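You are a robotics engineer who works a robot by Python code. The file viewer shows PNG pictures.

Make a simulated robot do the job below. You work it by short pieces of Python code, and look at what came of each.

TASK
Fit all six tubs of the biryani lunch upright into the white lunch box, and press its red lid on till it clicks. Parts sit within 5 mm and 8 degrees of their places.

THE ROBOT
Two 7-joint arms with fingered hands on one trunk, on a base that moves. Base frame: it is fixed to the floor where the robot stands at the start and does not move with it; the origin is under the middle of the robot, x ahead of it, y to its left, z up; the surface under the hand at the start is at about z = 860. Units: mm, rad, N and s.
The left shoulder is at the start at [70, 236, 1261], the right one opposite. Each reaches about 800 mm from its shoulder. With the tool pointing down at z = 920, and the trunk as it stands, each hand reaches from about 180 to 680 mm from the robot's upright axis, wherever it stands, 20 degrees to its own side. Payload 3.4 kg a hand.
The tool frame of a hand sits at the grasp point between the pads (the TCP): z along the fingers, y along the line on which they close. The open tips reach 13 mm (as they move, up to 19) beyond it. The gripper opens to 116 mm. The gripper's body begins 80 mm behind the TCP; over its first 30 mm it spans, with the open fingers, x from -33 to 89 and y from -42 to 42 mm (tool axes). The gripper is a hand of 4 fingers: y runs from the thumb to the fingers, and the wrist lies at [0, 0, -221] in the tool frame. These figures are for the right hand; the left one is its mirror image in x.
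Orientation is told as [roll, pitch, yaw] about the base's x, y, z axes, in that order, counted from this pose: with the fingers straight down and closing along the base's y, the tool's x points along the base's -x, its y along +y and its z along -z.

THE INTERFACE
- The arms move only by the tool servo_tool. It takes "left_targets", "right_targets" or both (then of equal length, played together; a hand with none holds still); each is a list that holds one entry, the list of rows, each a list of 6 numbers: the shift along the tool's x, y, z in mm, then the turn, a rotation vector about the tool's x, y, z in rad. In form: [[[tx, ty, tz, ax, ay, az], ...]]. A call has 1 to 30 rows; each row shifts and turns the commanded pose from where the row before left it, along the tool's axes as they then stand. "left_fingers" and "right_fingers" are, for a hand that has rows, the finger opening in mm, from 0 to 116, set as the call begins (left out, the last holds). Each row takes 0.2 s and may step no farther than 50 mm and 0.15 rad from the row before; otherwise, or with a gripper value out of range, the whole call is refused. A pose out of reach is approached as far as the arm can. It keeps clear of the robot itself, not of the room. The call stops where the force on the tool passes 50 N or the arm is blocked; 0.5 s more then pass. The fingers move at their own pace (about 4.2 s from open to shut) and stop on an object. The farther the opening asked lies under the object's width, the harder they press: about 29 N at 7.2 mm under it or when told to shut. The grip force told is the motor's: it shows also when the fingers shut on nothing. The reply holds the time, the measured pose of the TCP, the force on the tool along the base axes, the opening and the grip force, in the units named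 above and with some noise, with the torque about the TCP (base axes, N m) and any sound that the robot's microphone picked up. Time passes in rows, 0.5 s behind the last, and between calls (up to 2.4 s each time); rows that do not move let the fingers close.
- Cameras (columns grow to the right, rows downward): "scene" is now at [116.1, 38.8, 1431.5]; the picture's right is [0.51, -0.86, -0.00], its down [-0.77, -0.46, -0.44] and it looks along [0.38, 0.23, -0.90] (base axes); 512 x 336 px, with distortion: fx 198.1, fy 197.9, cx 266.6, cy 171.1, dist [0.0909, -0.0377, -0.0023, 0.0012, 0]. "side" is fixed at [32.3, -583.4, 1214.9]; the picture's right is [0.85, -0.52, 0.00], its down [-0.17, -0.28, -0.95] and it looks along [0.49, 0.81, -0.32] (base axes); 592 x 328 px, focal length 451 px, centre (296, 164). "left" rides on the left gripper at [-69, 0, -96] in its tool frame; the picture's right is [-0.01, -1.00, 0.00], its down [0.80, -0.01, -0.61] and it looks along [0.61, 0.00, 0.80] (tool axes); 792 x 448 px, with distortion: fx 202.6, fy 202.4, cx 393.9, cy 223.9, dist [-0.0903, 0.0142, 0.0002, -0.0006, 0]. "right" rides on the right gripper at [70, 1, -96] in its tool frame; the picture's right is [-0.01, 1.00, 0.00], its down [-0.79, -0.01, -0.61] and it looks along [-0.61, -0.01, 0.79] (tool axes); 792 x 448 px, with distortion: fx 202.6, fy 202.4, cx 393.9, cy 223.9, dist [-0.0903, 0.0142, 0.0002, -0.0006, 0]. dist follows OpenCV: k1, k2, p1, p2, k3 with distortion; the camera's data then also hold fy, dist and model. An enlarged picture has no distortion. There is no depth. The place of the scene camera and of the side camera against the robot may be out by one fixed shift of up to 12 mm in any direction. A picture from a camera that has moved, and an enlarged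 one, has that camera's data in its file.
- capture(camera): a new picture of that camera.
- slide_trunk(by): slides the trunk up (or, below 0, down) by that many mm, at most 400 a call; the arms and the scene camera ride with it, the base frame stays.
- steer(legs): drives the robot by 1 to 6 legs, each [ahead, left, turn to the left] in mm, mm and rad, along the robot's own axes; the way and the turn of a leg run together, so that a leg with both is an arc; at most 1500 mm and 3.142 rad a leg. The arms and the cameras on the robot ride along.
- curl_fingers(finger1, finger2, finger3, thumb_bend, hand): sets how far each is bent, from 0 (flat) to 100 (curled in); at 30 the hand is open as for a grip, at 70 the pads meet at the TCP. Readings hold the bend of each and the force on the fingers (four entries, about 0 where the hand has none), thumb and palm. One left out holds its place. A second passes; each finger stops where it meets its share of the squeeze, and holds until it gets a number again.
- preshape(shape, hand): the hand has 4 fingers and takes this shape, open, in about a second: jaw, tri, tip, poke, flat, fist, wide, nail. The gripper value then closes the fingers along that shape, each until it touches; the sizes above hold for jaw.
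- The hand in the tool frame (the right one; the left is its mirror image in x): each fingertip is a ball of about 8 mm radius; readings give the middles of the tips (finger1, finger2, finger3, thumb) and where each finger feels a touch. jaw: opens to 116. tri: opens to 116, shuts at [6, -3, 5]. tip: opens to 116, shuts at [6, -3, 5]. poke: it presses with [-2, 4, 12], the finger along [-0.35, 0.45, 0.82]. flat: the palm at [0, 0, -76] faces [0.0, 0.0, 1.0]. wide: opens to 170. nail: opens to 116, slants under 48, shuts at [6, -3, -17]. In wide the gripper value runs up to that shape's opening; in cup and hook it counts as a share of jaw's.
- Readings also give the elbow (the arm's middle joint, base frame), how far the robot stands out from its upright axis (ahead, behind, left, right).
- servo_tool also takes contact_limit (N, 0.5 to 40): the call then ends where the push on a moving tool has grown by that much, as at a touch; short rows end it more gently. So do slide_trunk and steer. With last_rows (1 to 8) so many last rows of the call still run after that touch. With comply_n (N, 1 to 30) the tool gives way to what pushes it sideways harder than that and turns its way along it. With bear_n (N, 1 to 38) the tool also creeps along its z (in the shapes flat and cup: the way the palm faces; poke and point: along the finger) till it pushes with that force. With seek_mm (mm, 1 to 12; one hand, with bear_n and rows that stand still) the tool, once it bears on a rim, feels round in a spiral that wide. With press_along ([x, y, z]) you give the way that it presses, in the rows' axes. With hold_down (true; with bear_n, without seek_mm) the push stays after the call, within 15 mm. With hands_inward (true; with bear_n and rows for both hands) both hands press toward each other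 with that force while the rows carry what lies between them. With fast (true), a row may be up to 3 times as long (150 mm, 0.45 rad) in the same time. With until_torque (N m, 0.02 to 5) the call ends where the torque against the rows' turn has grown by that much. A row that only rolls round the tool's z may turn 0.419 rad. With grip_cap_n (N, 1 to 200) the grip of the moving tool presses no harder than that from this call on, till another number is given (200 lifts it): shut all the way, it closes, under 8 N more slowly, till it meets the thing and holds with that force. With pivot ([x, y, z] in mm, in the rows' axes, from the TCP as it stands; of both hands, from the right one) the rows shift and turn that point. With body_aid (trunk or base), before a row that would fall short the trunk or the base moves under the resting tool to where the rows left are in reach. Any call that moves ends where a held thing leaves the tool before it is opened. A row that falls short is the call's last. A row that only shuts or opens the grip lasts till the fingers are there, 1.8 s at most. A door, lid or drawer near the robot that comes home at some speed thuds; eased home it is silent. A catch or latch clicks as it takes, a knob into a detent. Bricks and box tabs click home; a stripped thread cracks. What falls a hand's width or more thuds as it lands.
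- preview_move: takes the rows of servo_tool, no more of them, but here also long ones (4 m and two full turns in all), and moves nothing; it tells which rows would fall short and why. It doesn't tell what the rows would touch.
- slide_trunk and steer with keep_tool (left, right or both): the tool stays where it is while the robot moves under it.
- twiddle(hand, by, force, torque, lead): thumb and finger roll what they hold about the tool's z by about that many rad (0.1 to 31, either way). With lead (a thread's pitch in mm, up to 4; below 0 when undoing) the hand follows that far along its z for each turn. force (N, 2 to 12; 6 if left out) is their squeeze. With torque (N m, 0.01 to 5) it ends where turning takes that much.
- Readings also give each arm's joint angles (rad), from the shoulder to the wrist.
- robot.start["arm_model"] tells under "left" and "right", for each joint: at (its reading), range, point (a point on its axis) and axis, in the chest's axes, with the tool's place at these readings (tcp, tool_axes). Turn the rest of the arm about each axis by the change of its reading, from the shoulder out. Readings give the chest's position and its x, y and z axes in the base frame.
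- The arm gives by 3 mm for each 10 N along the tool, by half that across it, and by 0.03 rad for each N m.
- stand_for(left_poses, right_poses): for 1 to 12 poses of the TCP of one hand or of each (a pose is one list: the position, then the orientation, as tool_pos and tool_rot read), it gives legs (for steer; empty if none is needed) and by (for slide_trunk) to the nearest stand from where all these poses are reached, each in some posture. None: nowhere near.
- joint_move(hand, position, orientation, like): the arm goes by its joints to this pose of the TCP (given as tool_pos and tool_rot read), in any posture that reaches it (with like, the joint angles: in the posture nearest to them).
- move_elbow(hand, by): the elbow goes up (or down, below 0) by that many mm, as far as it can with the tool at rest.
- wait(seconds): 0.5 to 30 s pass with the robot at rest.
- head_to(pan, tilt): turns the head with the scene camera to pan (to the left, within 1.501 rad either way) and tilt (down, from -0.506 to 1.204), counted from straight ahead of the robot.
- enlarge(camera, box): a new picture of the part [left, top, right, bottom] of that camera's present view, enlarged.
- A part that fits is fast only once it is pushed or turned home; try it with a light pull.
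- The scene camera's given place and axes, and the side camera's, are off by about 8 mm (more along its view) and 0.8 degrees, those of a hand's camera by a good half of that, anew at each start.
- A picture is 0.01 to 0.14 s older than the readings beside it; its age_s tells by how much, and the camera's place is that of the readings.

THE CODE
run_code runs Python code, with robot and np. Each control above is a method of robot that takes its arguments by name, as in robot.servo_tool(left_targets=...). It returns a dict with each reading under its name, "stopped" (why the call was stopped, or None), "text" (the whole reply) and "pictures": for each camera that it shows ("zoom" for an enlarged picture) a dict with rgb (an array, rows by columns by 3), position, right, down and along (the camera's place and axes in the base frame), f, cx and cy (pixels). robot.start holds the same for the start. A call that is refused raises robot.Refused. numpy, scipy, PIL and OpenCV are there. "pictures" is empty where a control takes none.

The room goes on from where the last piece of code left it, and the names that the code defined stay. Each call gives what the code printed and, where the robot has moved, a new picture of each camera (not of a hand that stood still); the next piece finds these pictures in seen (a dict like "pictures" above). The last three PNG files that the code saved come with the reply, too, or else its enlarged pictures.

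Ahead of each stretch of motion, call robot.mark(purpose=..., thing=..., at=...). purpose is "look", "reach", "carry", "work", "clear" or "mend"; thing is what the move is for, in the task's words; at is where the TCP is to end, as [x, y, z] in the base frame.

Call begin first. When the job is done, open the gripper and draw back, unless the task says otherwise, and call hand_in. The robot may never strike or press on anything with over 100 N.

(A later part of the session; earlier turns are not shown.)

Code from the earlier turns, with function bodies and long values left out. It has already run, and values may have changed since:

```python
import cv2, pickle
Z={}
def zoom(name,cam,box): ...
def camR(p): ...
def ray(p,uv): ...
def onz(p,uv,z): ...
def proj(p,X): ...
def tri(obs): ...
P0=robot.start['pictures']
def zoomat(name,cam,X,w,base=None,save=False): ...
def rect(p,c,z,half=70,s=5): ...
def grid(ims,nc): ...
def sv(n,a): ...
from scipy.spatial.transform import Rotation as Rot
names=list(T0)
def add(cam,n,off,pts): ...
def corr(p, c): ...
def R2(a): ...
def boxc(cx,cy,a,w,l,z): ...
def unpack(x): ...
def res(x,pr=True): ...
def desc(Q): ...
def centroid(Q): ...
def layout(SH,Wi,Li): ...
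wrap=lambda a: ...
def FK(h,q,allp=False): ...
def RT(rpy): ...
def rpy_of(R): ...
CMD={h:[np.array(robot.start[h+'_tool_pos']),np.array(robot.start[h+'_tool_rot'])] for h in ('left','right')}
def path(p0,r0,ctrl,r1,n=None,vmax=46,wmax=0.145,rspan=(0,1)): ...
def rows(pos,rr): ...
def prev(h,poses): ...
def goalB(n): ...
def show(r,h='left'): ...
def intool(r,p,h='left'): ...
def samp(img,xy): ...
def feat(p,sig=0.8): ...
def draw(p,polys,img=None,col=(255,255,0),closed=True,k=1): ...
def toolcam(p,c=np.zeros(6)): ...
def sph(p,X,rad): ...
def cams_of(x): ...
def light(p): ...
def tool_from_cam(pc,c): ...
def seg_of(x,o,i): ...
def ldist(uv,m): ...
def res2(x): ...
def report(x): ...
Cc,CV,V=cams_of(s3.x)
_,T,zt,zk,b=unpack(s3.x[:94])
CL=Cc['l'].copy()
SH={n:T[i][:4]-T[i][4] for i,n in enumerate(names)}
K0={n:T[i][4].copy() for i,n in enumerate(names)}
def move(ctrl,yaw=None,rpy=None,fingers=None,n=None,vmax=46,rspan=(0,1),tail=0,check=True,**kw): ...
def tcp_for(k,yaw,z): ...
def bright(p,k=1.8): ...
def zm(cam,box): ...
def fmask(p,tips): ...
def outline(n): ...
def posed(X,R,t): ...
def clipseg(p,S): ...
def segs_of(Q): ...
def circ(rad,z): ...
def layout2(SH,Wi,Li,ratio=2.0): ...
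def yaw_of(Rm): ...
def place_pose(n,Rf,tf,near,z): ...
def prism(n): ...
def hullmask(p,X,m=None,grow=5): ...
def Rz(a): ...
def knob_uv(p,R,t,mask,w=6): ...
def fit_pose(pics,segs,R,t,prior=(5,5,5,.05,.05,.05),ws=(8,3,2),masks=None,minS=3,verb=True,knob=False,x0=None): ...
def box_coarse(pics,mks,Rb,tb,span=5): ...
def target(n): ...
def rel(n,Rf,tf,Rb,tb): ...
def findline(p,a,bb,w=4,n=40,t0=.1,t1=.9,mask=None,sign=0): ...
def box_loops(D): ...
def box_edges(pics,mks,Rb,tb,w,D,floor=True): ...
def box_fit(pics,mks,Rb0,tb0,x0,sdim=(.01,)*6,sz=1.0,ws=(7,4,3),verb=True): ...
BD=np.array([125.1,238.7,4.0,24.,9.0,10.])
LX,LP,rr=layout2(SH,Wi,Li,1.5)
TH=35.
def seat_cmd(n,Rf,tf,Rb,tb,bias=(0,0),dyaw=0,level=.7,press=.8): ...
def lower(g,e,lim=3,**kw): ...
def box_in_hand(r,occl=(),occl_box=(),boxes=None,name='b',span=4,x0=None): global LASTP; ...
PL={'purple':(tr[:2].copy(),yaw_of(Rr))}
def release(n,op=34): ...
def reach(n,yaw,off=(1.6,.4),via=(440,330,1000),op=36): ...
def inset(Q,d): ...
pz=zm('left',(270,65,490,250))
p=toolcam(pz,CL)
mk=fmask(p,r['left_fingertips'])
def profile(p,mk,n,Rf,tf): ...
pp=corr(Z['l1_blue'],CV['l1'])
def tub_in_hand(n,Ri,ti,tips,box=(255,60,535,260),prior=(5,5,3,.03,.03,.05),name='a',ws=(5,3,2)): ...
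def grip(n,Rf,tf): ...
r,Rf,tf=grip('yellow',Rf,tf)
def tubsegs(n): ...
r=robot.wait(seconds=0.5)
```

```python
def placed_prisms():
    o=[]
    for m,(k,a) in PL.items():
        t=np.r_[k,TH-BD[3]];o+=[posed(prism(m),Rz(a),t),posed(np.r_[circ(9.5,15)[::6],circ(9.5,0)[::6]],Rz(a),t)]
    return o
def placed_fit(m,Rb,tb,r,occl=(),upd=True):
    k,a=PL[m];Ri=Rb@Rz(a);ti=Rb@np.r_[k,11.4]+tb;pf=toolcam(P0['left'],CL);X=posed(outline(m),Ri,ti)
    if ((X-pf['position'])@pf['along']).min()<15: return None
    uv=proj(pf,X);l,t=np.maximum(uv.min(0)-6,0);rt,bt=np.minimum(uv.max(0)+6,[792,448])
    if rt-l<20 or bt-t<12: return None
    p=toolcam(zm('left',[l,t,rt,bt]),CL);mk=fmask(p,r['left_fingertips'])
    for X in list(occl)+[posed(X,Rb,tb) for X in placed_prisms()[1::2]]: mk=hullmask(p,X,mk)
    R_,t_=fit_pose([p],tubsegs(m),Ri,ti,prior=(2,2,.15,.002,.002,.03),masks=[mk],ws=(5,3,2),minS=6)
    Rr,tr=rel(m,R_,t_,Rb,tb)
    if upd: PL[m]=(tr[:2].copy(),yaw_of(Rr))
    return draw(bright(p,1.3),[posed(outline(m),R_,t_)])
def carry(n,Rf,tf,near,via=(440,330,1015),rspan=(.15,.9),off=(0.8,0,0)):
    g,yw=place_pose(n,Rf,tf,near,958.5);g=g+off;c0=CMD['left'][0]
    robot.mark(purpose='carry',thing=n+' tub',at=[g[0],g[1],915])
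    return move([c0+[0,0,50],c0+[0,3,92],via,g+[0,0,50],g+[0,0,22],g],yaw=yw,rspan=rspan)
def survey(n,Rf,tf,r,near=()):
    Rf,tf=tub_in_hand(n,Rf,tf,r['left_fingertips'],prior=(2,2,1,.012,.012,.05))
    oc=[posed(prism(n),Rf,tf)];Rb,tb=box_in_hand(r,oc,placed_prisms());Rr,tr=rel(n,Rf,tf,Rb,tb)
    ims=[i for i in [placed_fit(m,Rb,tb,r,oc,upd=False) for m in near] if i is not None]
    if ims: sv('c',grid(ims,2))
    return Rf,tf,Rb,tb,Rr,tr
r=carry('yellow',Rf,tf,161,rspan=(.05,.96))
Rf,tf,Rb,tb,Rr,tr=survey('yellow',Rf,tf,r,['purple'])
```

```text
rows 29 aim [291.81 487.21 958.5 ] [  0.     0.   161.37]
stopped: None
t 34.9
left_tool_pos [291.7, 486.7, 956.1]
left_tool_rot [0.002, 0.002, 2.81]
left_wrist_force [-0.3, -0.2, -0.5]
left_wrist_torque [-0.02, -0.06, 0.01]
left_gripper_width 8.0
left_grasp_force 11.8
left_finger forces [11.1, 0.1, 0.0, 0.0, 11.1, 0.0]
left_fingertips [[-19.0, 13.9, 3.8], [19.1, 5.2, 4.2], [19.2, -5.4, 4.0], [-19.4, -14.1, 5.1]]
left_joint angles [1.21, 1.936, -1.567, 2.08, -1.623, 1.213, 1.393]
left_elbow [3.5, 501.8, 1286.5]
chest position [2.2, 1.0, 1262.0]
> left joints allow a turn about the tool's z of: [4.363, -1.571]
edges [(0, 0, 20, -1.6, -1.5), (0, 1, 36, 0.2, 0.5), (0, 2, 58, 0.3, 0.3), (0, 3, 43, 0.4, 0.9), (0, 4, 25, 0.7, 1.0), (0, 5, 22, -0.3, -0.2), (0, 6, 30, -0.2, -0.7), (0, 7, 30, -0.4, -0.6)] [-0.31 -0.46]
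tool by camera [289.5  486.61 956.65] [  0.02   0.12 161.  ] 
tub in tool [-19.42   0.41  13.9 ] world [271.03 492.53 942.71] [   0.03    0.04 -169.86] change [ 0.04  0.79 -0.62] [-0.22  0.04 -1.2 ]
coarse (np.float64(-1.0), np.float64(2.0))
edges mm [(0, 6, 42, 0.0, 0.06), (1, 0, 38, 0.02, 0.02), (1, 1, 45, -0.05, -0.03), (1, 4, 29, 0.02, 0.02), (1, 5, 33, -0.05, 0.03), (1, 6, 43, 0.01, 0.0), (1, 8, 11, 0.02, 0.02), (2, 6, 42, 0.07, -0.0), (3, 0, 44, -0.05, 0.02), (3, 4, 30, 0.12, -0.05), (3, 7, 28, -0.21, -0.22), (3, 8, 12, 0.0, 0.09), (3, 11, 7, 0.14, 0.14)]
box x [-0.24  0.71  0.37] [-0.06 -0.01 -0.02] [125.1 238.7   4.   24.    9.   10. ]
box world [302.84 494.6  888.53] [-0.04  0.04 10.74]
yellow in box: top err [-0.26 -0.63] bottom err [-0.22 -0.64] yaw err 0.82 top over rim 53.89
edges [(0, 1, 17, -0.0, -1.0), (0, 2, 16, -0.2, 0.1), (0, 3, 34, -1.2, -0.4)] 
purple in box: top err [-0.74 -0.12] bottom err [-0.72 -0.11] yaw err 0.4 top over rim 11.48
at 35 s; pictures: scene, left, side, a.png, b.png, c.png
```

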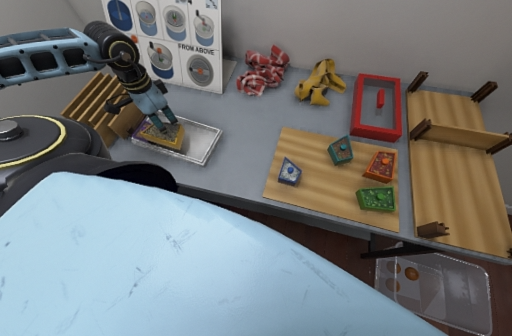

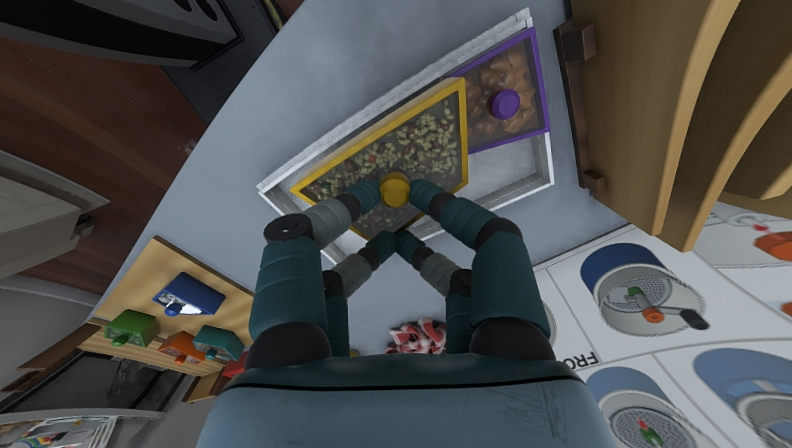

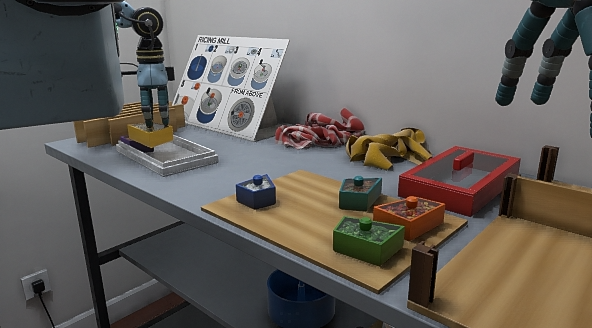

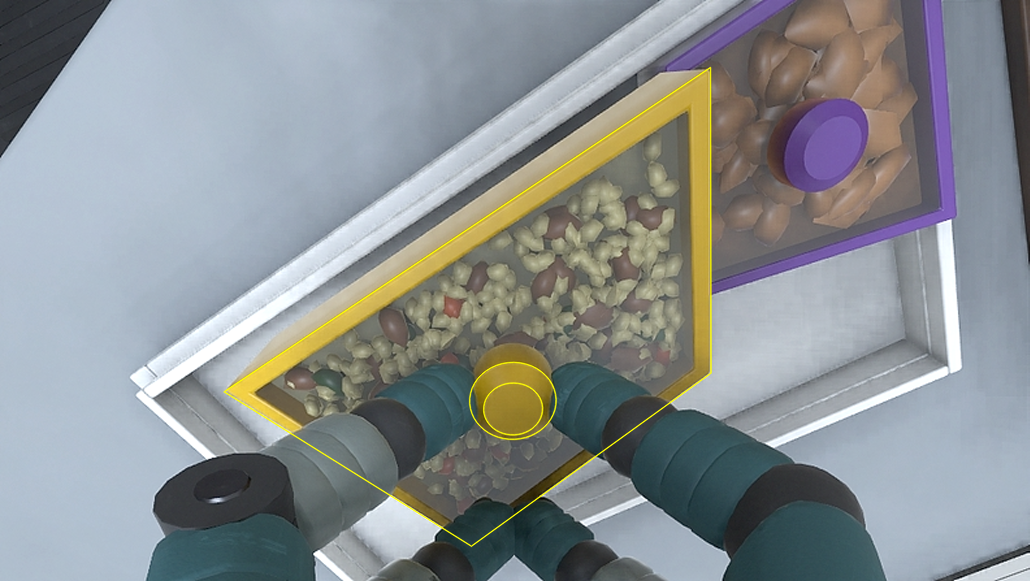

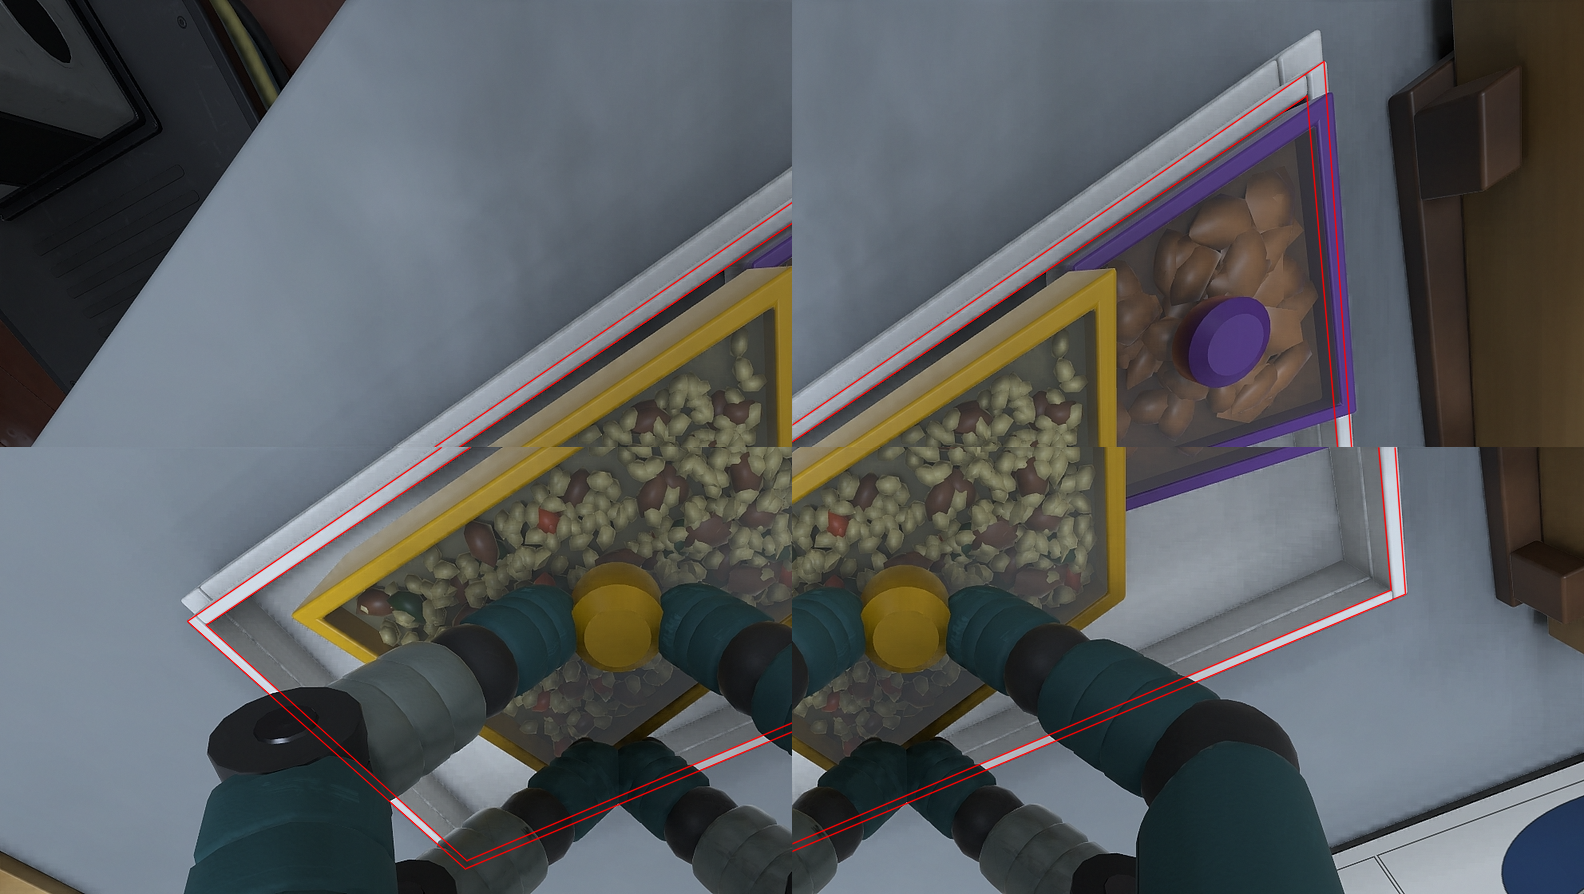

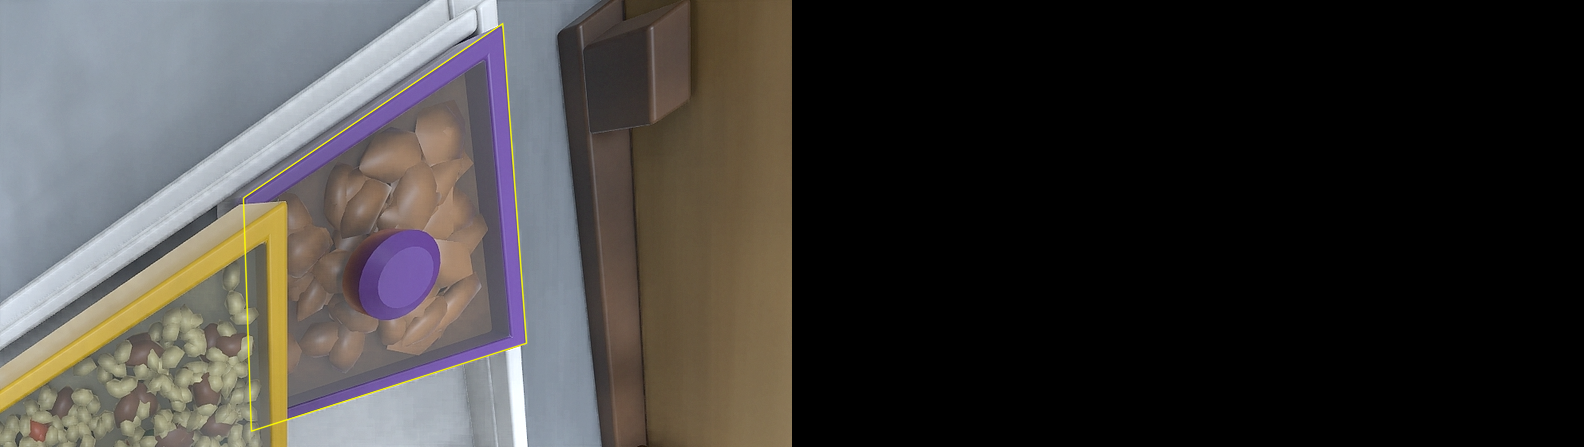

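```python
def seat(n,Rf,tf,Rb,tb,near=(),**kw):
    g,e=seat_cmd(n,Rf,tf,Rb,tb,**kw);print(g-CMD['left'][0],np.degrees(e))
    robot.mark(purpose='carry',thing=n+' tub',at=g.tolist())
    r=lower(g,e);return (r,*survey(n,Rf,tf,r,near))
r,Rf,tf,Rb,tb,Rr,tr=seat('yellow',Rf,tf,Rb,tb,['purple'],bias=(-.3,.2))
```

```text
[ -0.28   0.54 -43.71] [  0.    -0.04 160.55]
rows 9 aim [291.53 487.75 914.79] [  0.    -0.04 160.55]
stopped: None
t 37.3
left_tool_pos [291.4, 486.9, 915.2]
left_tool_rot [0.001, 0.002, 2.798]
left_wrist_force [0.5, -0.1, 0.6]
left_wrist_torque [0.04, -0.02, 0.04]
left_gripper_width 8.0
left_grasp_force 11.8
left_finger forces [11.5, 0.1, 0.1, 0.0, 11.8, 0.0]
left_fingertips [[-19.0, 13.9, 3.8], [19.1, 5.2, 4.2], [19.2, -5.4, 4.0], [-19.4, -14.1, 5.1]]
left_joint angles [1.148, 1.868, -1.646, 2.023, -1.674, 1.086, 1.405]
left_elbow [21.1, 505.7, 1282.5]
chest position [2.1, 0.9, 1262.1]
> left joints allow a turn about the tool's z of: [4.363, -1.571]
edges [(0, 0, 15, -1.5, -1.4), (0, 1, 81, 0.3, 0.5), (0, 2, 43, 0.4, 0.4), (0, 3, 45, 0.4, 0.9), (0, 4, 26, 0.8, 1.1), (0, 5, 22, -0.2, -0.3), (0, 6, 31, -0.3, -0.6), (0, 7, 31, -0.4, -0.6)] [-0.26 -0.35]
tool by camera [288.85 486.43 916.15] [  0.04   0.04 160.46] 
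tub in tool [-19.45   0.39  13.91] world [270.39 492.55 902.23] [   0.05   -0.13 -170.39] change [-0.03 -0.02  0.01] [-0.08 -0.05 -0.  ]
coarse (np.float64(0.0), np.float64(0.5))
edges mm [(1, 0, 42, -0.08, -0.07), (1, 1, 40, -0.19, -0.18), (1, 4, 27, 0.08, 0.08), (1, 5, 30, -0.01, -0.01), (1, 6, 48, 0.0, 0.0), (1, 8, 14, 0.07, 0.16), (1, 9, 10, 0.56, 0.49), (3, 0, 42, -0.18, -0.15), (3, 3, 49, -0.19, -0.2), (3, 4, 28, -0.01, 0.0), (3, 7, 23, 0.01, 0.0), (3, 8, 12, 0.05, -0.0), (3, 11, 16, 0.28, 0.28)]
box x [-0.35  0.66 -0.93] [-0.   -0.08  0.1 ] [125.1 238.7   4.   24.    9.   10. ]
box world [302.74 494.7  889.83] [ 0.03  0.07 10.62]
yellow in box: top err [-0.55 -0.43] bottom err [-0.57 -0.5 ] yaw err 0.33 top over rim 11.87
edges [(0, 0, 32, -0.1, -0.6), (0, 1, 8, 0.0, -1.0), (0, 2, 14, 0.1, 0.5), (0, 3, 33, 0.2, 1.3), (0, 4, 12, 0.7, 1.7), (0, 5, 12, 0.0, 0.2), (0, 7, 16, -2.0, -1.0)] 
purple in box: top err [-0.31 -0.41] bottom err [-0.31 -0.43] yaw err 0.48 top over rim 11.39
at 37 s; pictures: scene, left, side, a.png, b.png, c.png
```

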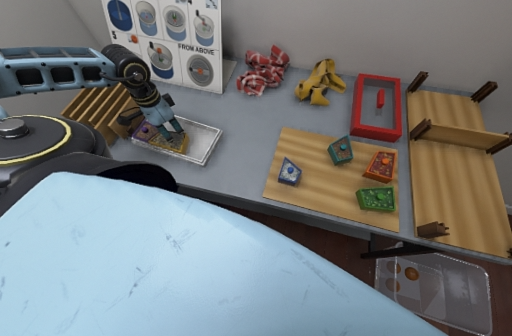

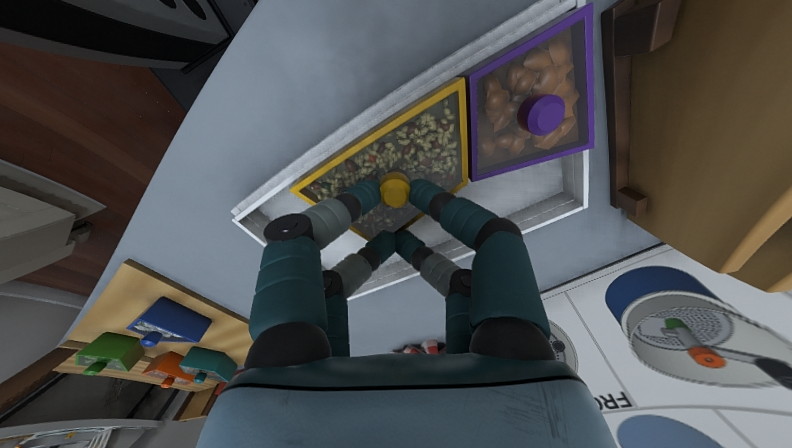

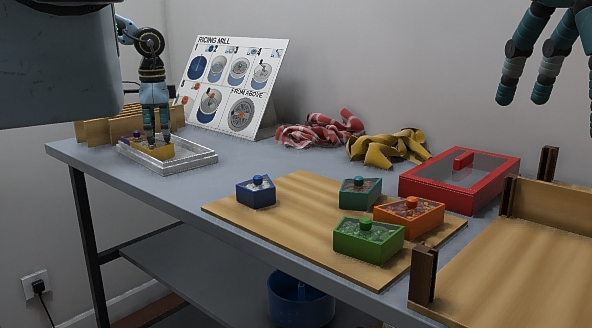

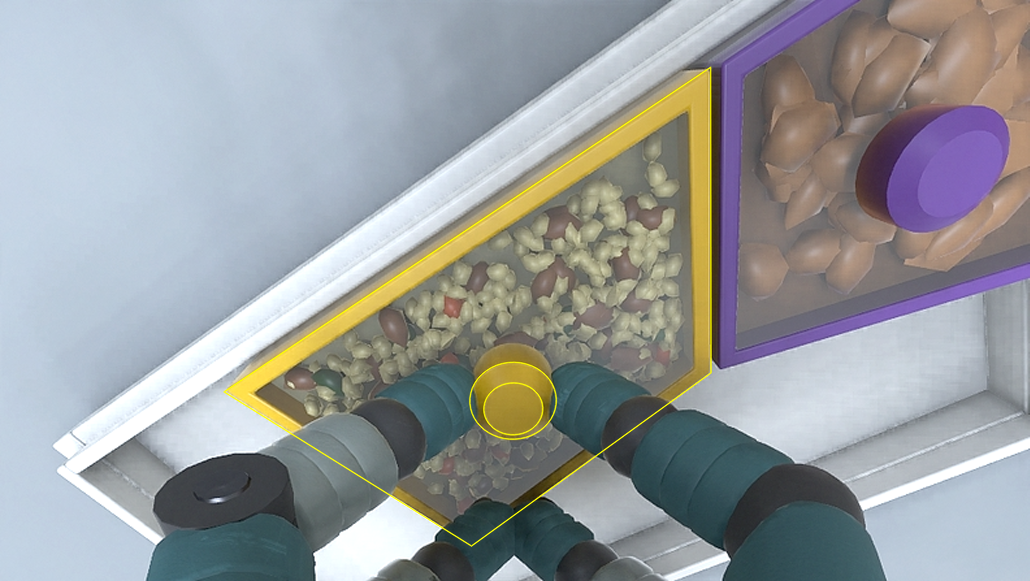

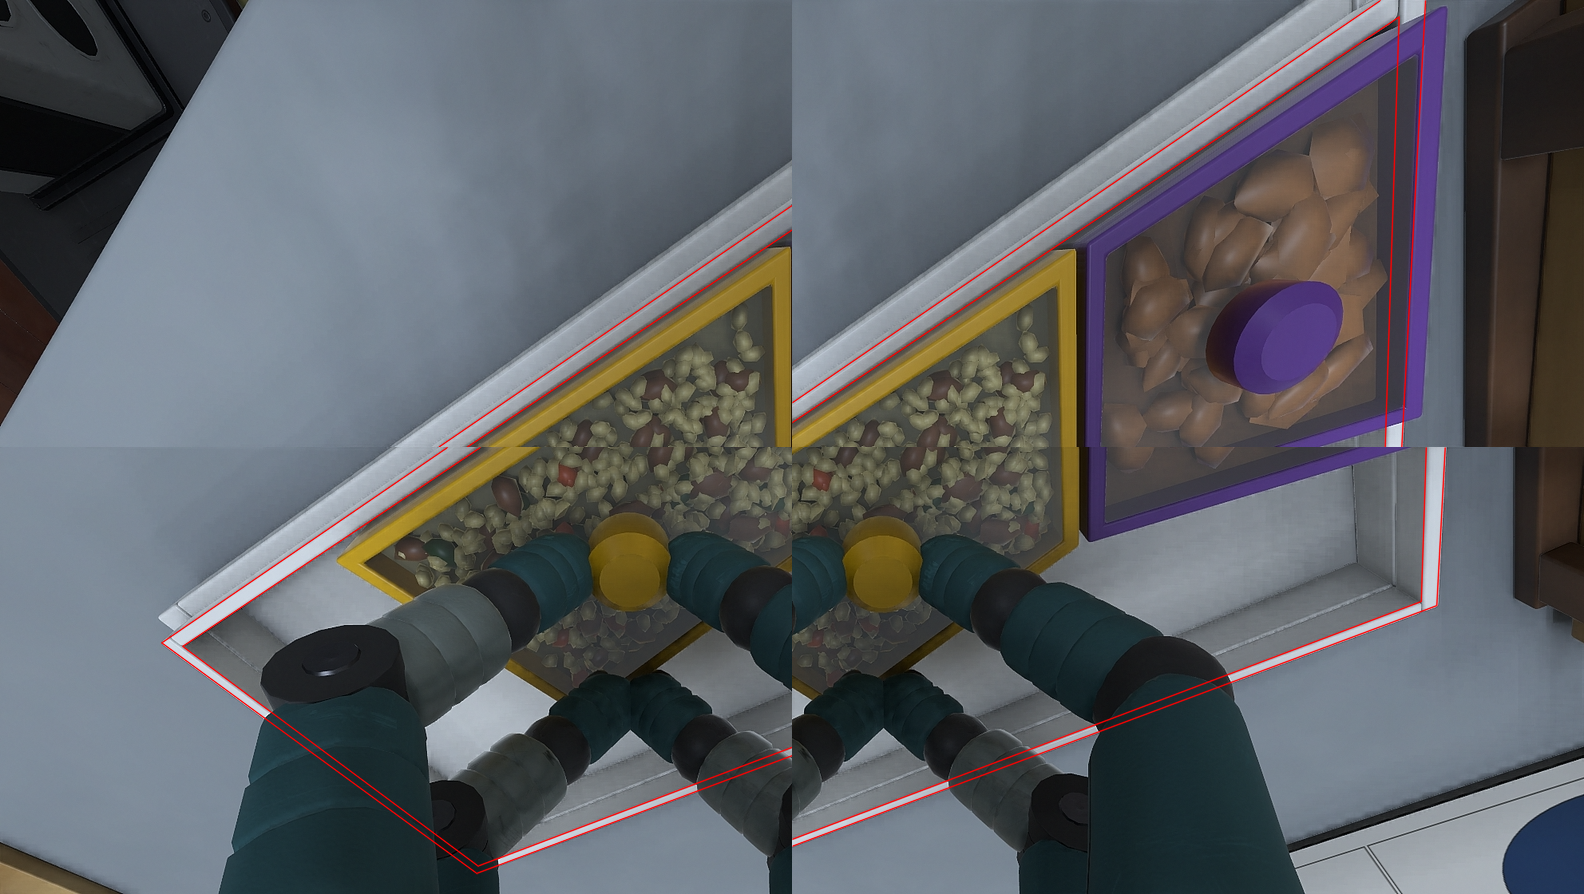

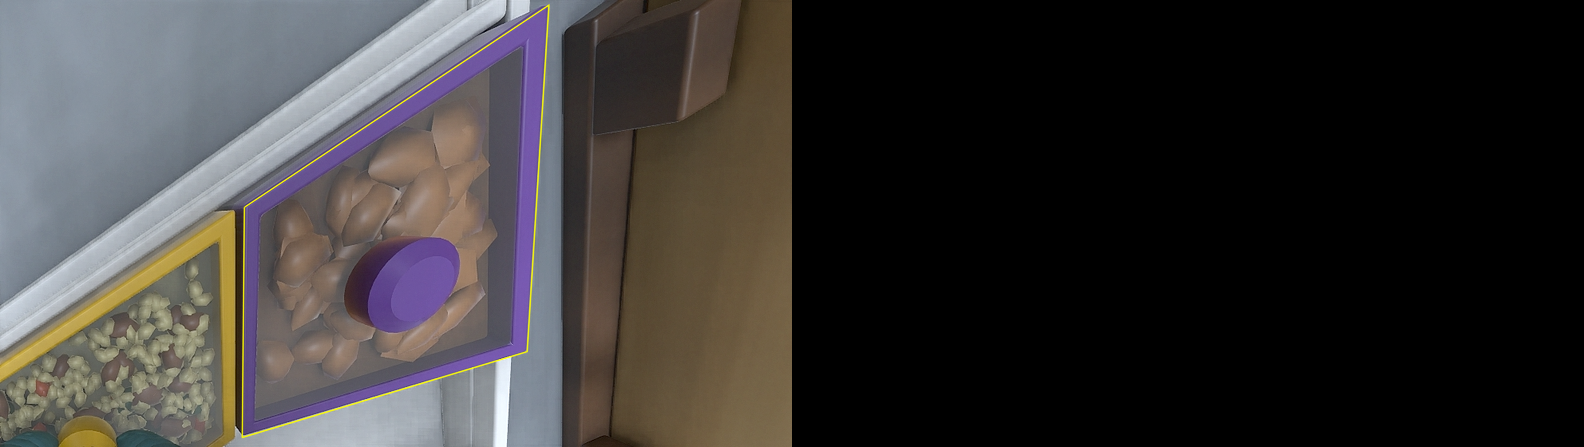

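```python
PL['yellow']=(tr[:2].copy(),yaw_of(Rr));b[:2]=(303.,494.9);b[5]=889.1
r=release('yellow');assert r['left_gripper_width']>25 and max(r['left_finger forces'])<.5
r,Rf,tf=reach('teal',97,off=(1.2,1.0))
```

```text
released 39.1 33.0 [0.0, 0.0, 0.0, 0.1, 1.5, 0.0] [[-18.8, 24.2, 5.1], [18.1, 23.8, 5.1], [19.7, -24.3, 5.3], [-18.9, -25.0, 4.2]]
Traceback (most recent call last):
  File "code32", line 3, in <module>
    r=release('yellow');assert r['left_gripper_width']>25 and max(r['left_finger forces'])<.5
                               ^^^^^^^^^^^^^^^^^^^^^^^^^^^^^^^^^^^^^^^^^^^^^^^^^^^^^^^^^^^^^^
AssertionError
at 39 s; pictures: scene, left, side
```

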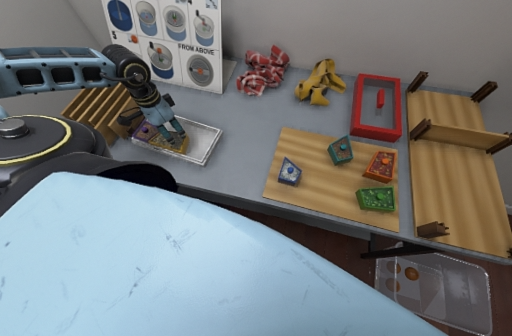

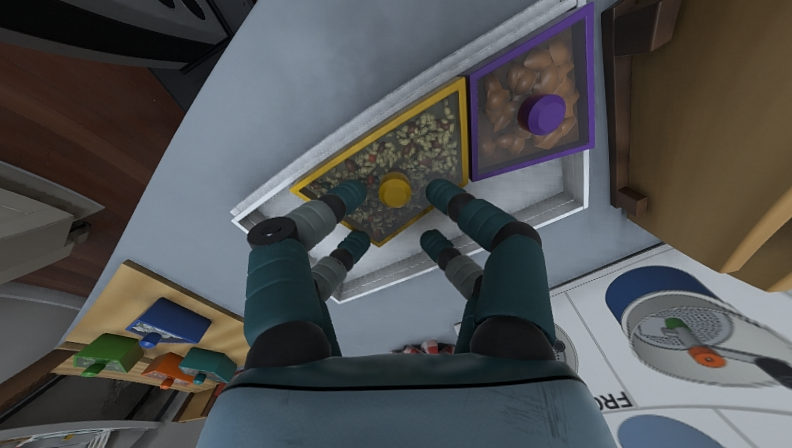

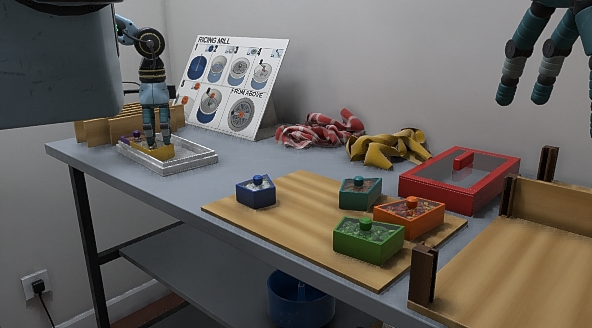

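```python
print([l for l in r['text'].split('\n') if 'touch' in l])
Rf,tf=tub_in_hand('yellow',Rf,tf,r['left_fingertips'],prior=(2,2,1,.005,.005,.05),name=None);Rr,tr=rel('yellow',Rf,tf,Rb,tb)
assert np.abs(tr[:2]-target('yellow')[0]).max()<1.1
PL['yellow']=(tr[:2].copy(),yaw_of(Rr))
r,Rf,tf=reach('teal',97,off=(1.2,1.0))
```

```text
['left_touch: [-, -, -, [-18.8, -27.4, 14.0]]']
edges [(0, 0, 15, -1.3, -1.7), (0, 1, 68, 0.2, 0.0), (0, 2, 39, 0.5, 0.3), (0, 3, 39, 0.2, 0.4), (0, 4, 25, 0.7, 1.0), (0, 5, 20, -0.0, 0.0), (0, 6, 19, -0.5, -0.2)] [-0.19 -0.69]
tool by camera [288.94 486.18 916.1 ] [ -0.07   0.   160.43] 
tub in tool [-19.63   0.3   13.97] world [270.35 492.49 902.13] [  -0.21   -0.11 -170.46] change [-0.18 -0.09  0.06] [ 0.13 -0.08  0.04]
yellow in box: top err [-0.66 -0.27] bottom err [-0.68 -0.24] yaw err 0.29 top over rim 11.81
rows 21 aim [519.8   -9.87 921.5 ] [ 0.  0. 97.]
stopped: None
t 44.6
left_tool_pos [517.5, -12.1, 922.2]
left_tool_rot [0.002, 0.001, 1.693]
left_wrist_force [0.4, -1.1, -0.5]
left_wrist_torque [0.04, 0.0, -0.02]
left_gripper_width 35.6
left_grasp_force 0.1
left_finger forces [0.1, 0.0, 0.0, 0.1, 0.0, 0.0]
left_fingertips [[-19.0, 26.1, 4.7], [18.8, 25.8, 4.9], [19.4, -26.3, 4.9], [-17.5, -26.5, 5.1]]
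left_joint angles [1.302, 0.087, -1.548, 1.098, -1.808, 1.447, 1.143]
left_elbow [334.2, 230.6, 1187.5]
chest position [3.4, -1.6, 1260.3]
> left joints allow a turn about the tool's z of: [4.014, -1.92]
edges [(0, 0, 19, 0.9, 0.8), (0, 1, 35, 0.5, 0.8), (0, 2, 19, -0.8, -1.0), (0, 3, 20, -0.8, -0.9), (0, 4, 8, -0.8, -0.7), (0, 5, 12, -0.0, 0.0), (0, 6, 19, 0.4, 0.8), (0, 7, 14, 0.7, 0.6)] [ 0.41 -3.89]
tool by camera [516.3  -12.05 922.43] [ 0.23 -0.14 97.06] 
tub in tool [-20.47  -1.28  17.03] world [514.98   8.45 905.45] [ 0.09 -0.07  0.  ] change [-0.52  0.65 -1.6 ] [ 0.08 -0.08 -0.  ]
at 45 s; pictures: scene, left, side, a.png
```

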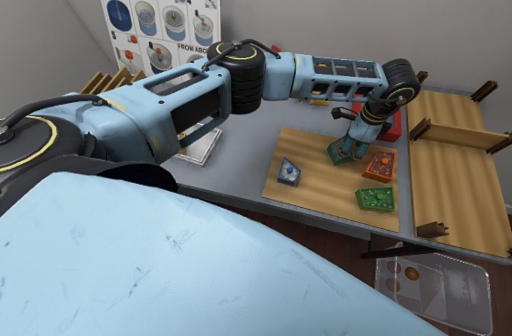

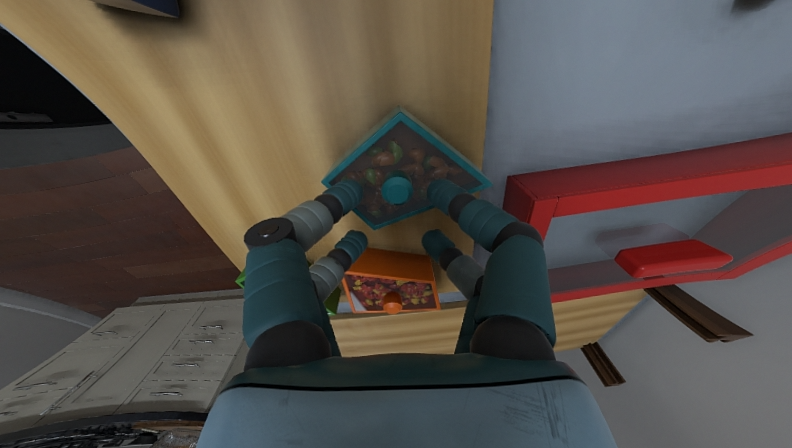

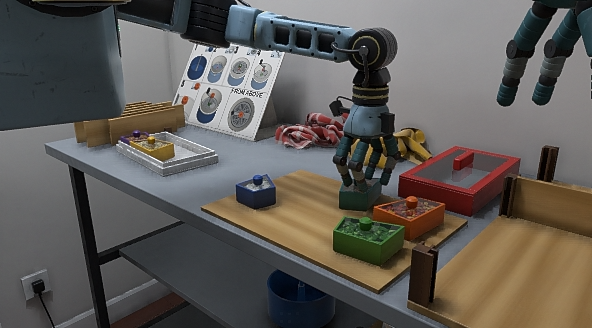

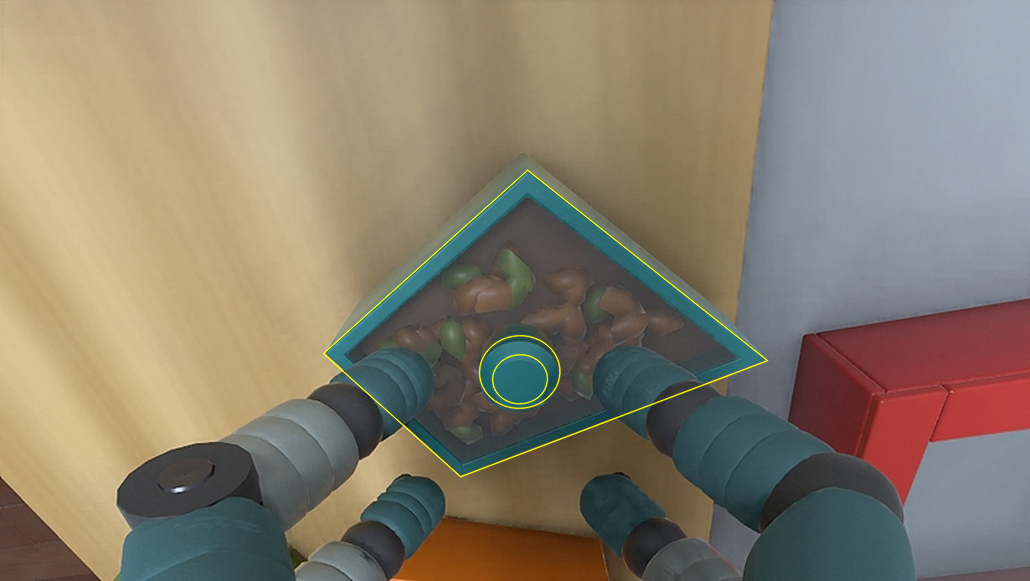

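```python
p=toolcam(zm('left',[330,150,462,232]),CL);im=draw(bright(p,2),[posed(X,Rf,tf) for X in (outline('teal'),circ(6,15),circ(9,12))]);im=draw(p,[sph(p,t,8) for t in np.array(r['left_fingertips'])],im,(255,0,0))
sv('a',grid([im,bright(p,2)['rgb']],2))
pd=corr(zoomat('tmp','side',[516,8,915],99),Cc['d']);Rw=RT(r['left_tool_rot']);tp=np.r_[K0['teal'],zt]-Rw@tf
im=draw(bright(pd,2.2),[sph(pd,t,8) for t in posed(np.array(r['left_fingertips']),Rw,tp)]+[outline('teal')+[*K0['teal'],zt]],k=2);sv('b',im)
LIDV=[zm('left',[495,130,790,310])];LIDT=(Rw.copy(),tp.copy())
```

```text
at 45 s; pictures: a.png, b.png
```

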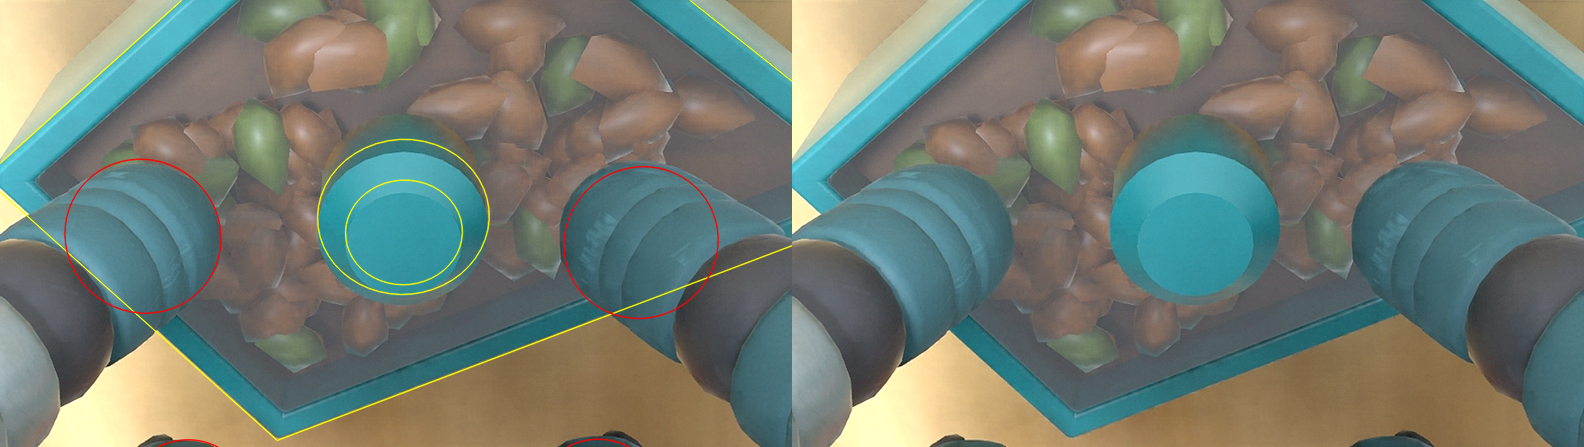

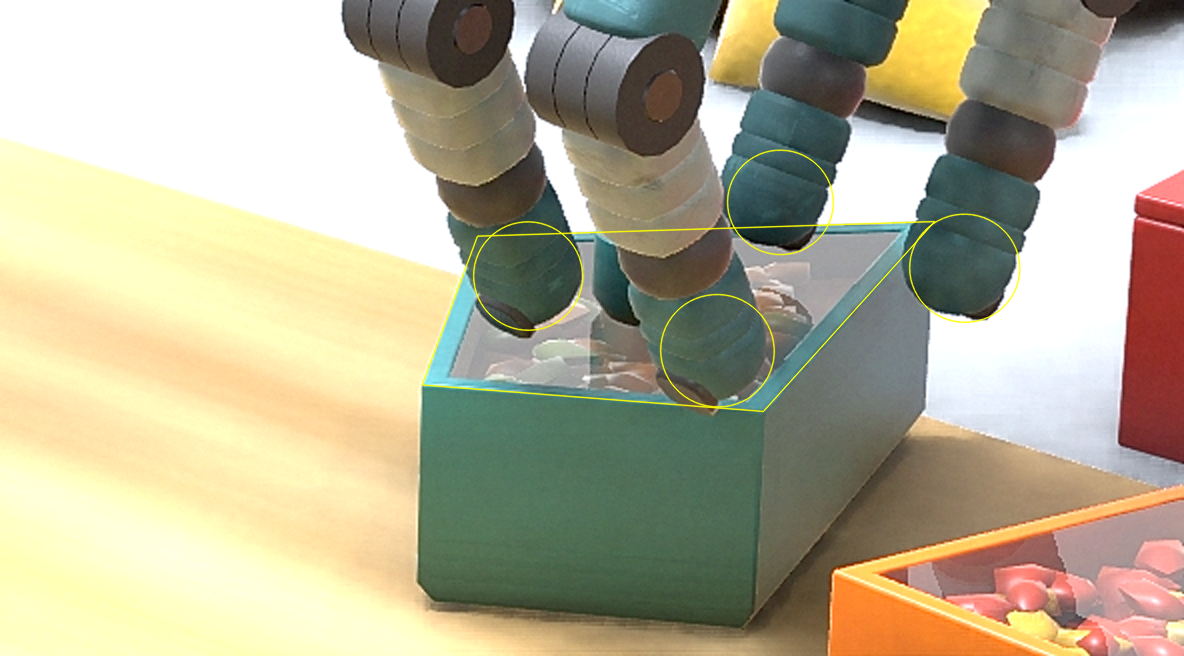

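```python
def recenter(n,Rf,tf,tips):
    p=toolcam(zm('left',(255,60,535,260)),CL);mk=fmask(p,tips)
    Rf,tf=fit_pose([p],tubsegs(n),Rf,tf,prior=(3,3,2,.002,.002,.05),masks=[mk],ws=(4,2),minS=6)
    q=toolcam(zm('left',[320,145,472,237]),CL);o,d=ray(q,knob_uv(q,Rf,tf,None,w=18));o=Rf.T@(o-tf);d=Rf.T@d;k=(o+d*(13.5-o[2])/d[2])[:2]
    print('knob offset',k);assert np.linalg.norm(k)<2.5
    i=names.index(n);SH[n]=SH[n]-k;K0[n]=K0[n]+k;LX[3*i:3*i+2]+=R2(LX[3*i+2])@k;tf=tf+Rf@np.r_[k,0];print('in tool',tf)
    sv('k',draw(bright(q,1.6),[posed(X,Rf,tf) for X in (outline(n),circ(6,15),circ(9,12))]))
    return Rf,tf
def grip(n,Rf,tf):
    d=tf-np.array([-19,0,14.9]);g=CMD['left'][0]+RT(CMD['left'][1])@d
    robot.mark(purpose='reach',thing=n+' tub',at=g.tolist())
    r=move([g],n=1,tail=6,fingers=0,grip_cap_n=12)
    return (r,*tub_in_hand(n,Rf,tf-d,r['left_fingertips'],prior=(3,3,2,.005,.005,.05)))
Rf,tf=recenter('teal',Rf,tf,r['left_fingertips'])
r,Rf,tf=grip('teal',Rf,tf)
```

```text
edges [(0, 0, 19, 0.7, 0.7), (0, 1, 36, 0.3, 0.7), (0, 2, 19, -0.7, -1.2), (0, 3, 21, -0.5, -0.8), (0, 4, 8, -1.0, -1.1), (0, 5, 12, -0.2, -0.3), (0, 6, 19, 0.6, 0.8), (0, 7, 14, 1.0, 0.7)] 
knob offset [ 0.1  -1.49]
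in tool [-19.01  -1.21  17.08]
rows 7 aim [521.    -9.71 919.32] [ 0.  0. 97.]
stopped: None
t 46.6
left_tool_pos [520.2, -10.9, 918.0]
left_tool_rot [0.004, 0.001, 1.693]
left_wrist_force [0.2, 0.3, -0.3]
left_wrist_torque [-0.03, 0.02, -0.04]
left_gripper_width 10.4
left_grasp_force 12.0
left_finger forces [9.8, 0.1, 0.1, 0.0, 9.7, 0.1]
left_fingertips [[-19.4, 15.4, 3.8], [18.9, 6.0, 3.4], [18.8, -5.3, 4.2], [-19.4, -12.6, 4.2]]
left_joint angles [1.297, 0.084, -1.55, 1.086, -1.81, 1.442, 1.136]
left_elbow [336.8, 231.6, 1184.7]
chest position [3.6, -1.7, 1260.3]
> left joints allow a turn about the tool's z of: [4.014, -1.92]
edges [(0, 0, 24, 0.3, 0.2), (0, 1, 41, -0.0, 0.5), (0, 2, 21, -0.5, -1.2), (0, 3, 20, -0.5, -1.0), (0, 4, 13, -1.5, -0.5), (0, 6, 19, 0.8, 0.8), (0, 7, 14, 1.0, 0.8)] [0.31 0.4 ]
tool by camera [518.28 -12.58 917.61] [ 0.18  0.01 97.11] 
tub in tool [-18.51   0.86  13.63] world [515.09   5.67 903.98] [-0.14 -0.55 -1.33] change [ 0.49  0.86 -1.27] [0.37 0.14 1.34]
at 47 s; pictures: scene, left, side, k.png, a.png
```

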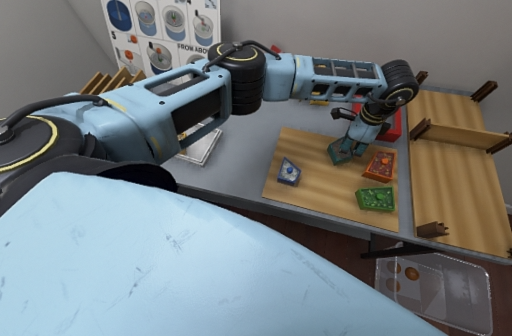

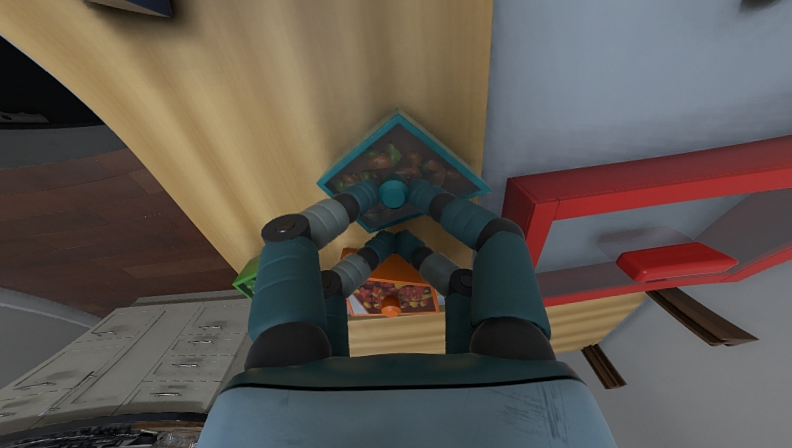

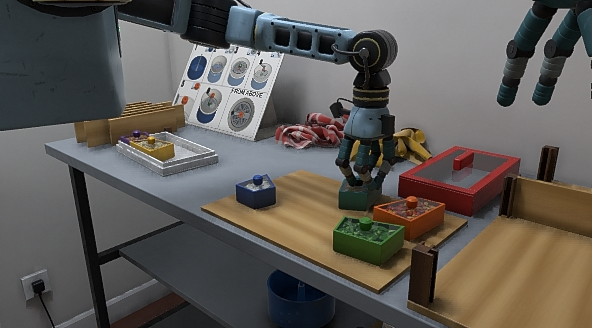

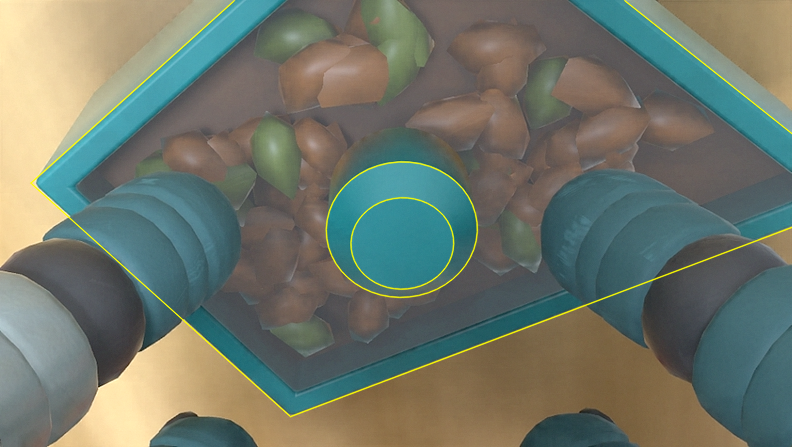

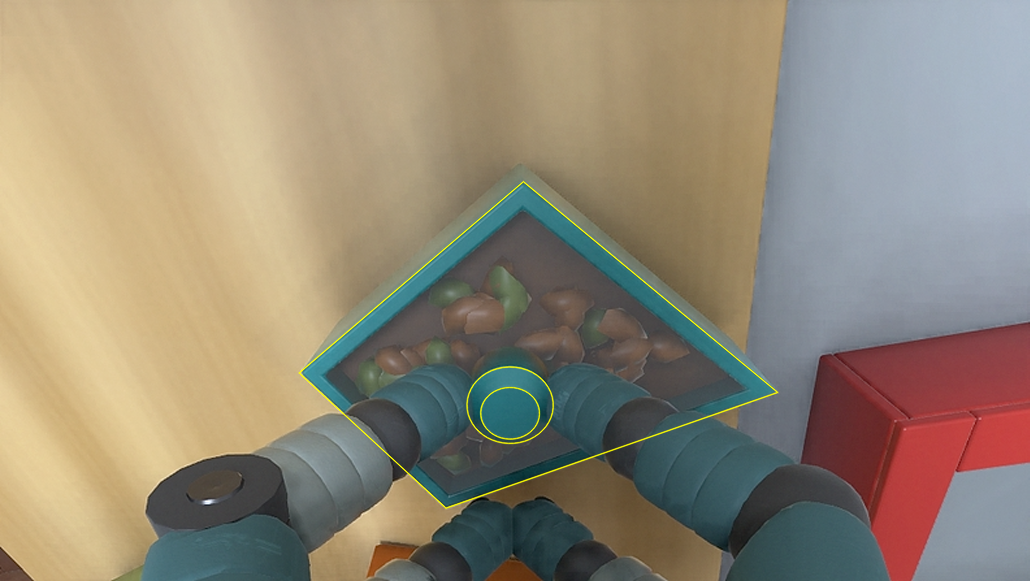

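```python
def carry(n,Rf,tf,near,via=(440,330,1015),rspan=(.15,.9),off=(0.8,0,0)):
    g,yw=place_pose(n,Rf,tf,near,958.5);g=g+off;c0=CMD['left'][0]
    robot.mark(purpose='carry',thing=n+' tub',at=[g[0],g[1],915])
    vs=list(via) if np.ndim(via)==2 else [via]
    return move([c0+[0,0,50],c0+[0,3,92],*vs,g+[0,0,50],g+[0,0,22],g],yaw=yw,rspan=rspan,tail=2)
r=carry('teal',Rf,tf,153,via=(440,230,1015))
Rf,tf,Rb,tb,Rr,tr=survey('teal',Rf,tf,r,['yellow'])
```

```text
rows 21 aim [305.56 401.29 958.5 ] [  0.     0.   153.59]
stopped: None
t 51.7
left_tool_pos [304.4, 399.9, 958.5]
left_tool_rot [-0.003, 0.005, 2.674]
left_wrist_force [-0.3, 0.5, -0.8]
left_wrist_torque [0.01, -0.03, 0.02]
left_gripper_width 10.2
left_grasp_force 12.0
left_finger forces [10.5, 0.0, 0.0, 0.0, 10.5, 0.0]
left_fingertips [[-19.4, 15.4, 3.8], [18.9, 6.0, 3.4], [18.8, -5.3, 4.2], [-19.5, -13.2, 3.7]]
left_joint angles [1.169, 1.82, -1.508, 2.276, -1.714, 1.255, 1.587]
left_elbow [31.8, 505.5, 1278.0]
chest position [1.4, 0.5, 1260.2]
> left joints allow a turn about the tool's z of: [4.538, -1.396]
edges [(0, 0, 60, 0.1, 0.1), (0, 1, 59, -0.1, 0.3), (0, 2, 25, -0.2, -0.3), (0, 3, 27, -0.7, -0.5), (0, 6, 19, 0.3, -0.3), (0, 7, 15, 1.3, 1.0)] [-0.53 -0.22]
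tool by camera [303.3  399.42 958.11] [ -0.12   0.17 153.33] 
tub in tool [-18.65   0.67  13.53] world [286.39 407.2  944.52] [-0.3  -0.63 54.73] change [-0.14 -0.19 -0.1 ] [-0.24  0.01  0.17]
coarse (np.float64(1.0), np.float64(2.0))
edges mm [(0, 6, 49, 0.01, 0.01), (1, 0, 41, -0.07, -0.01), (1, 4, 26, 0.04, 0.12), (1, 6, 47, 0.01, 0.01), (1, 8, 11, -0.01, -0.01), (2, 0, 48, -0.09, -0.1), (2, 3, 55, -0.17, -0.19), (2, 4, 28, 0.03, 0.03), (2, 7, 17, 0.01, 0.01), (2, 8, 11, 0.03, 0.09), (2, 11, 41, 0.16, 0.14), (3, 0, 46, -0.1, -0.07), (3, 4, 24, 0.03, 0.05), (3, 8, 13, 0.13, -0.01)]
box x [0.64 0.99 0.13] [ 0.01 -0.03  0.11] [125.1 238.7   4.   24.    9.   10. ]
box world [303.13 493.73 888.97] [ 0.03  0.02 10.61]
teal in box: top err [-0.84  0.02] bottom err [-0.38  0.13] yaw err -0.37 top over rim 55.76
edges [(0, 0, 17, -1.2, -1.7), (0, 1, 94, 0.3, 0.0), (0, 2, 31, 0.3, 0.2), (0, 3, 24, -0.3, -0.5), (0, 4, 28, 0.8, 0.8), (0, 6, 28, -0.7, -1.1), (0, 7, 17, 0.5, 0.5)] 
yellow in box: top err [-0.55 -0.47] bottom err [-0.54 -0.48] yaw err 0.1 top over rim 11.42
at 52 s; pictures: scene, left, side, a.png, b.png, c.png
```

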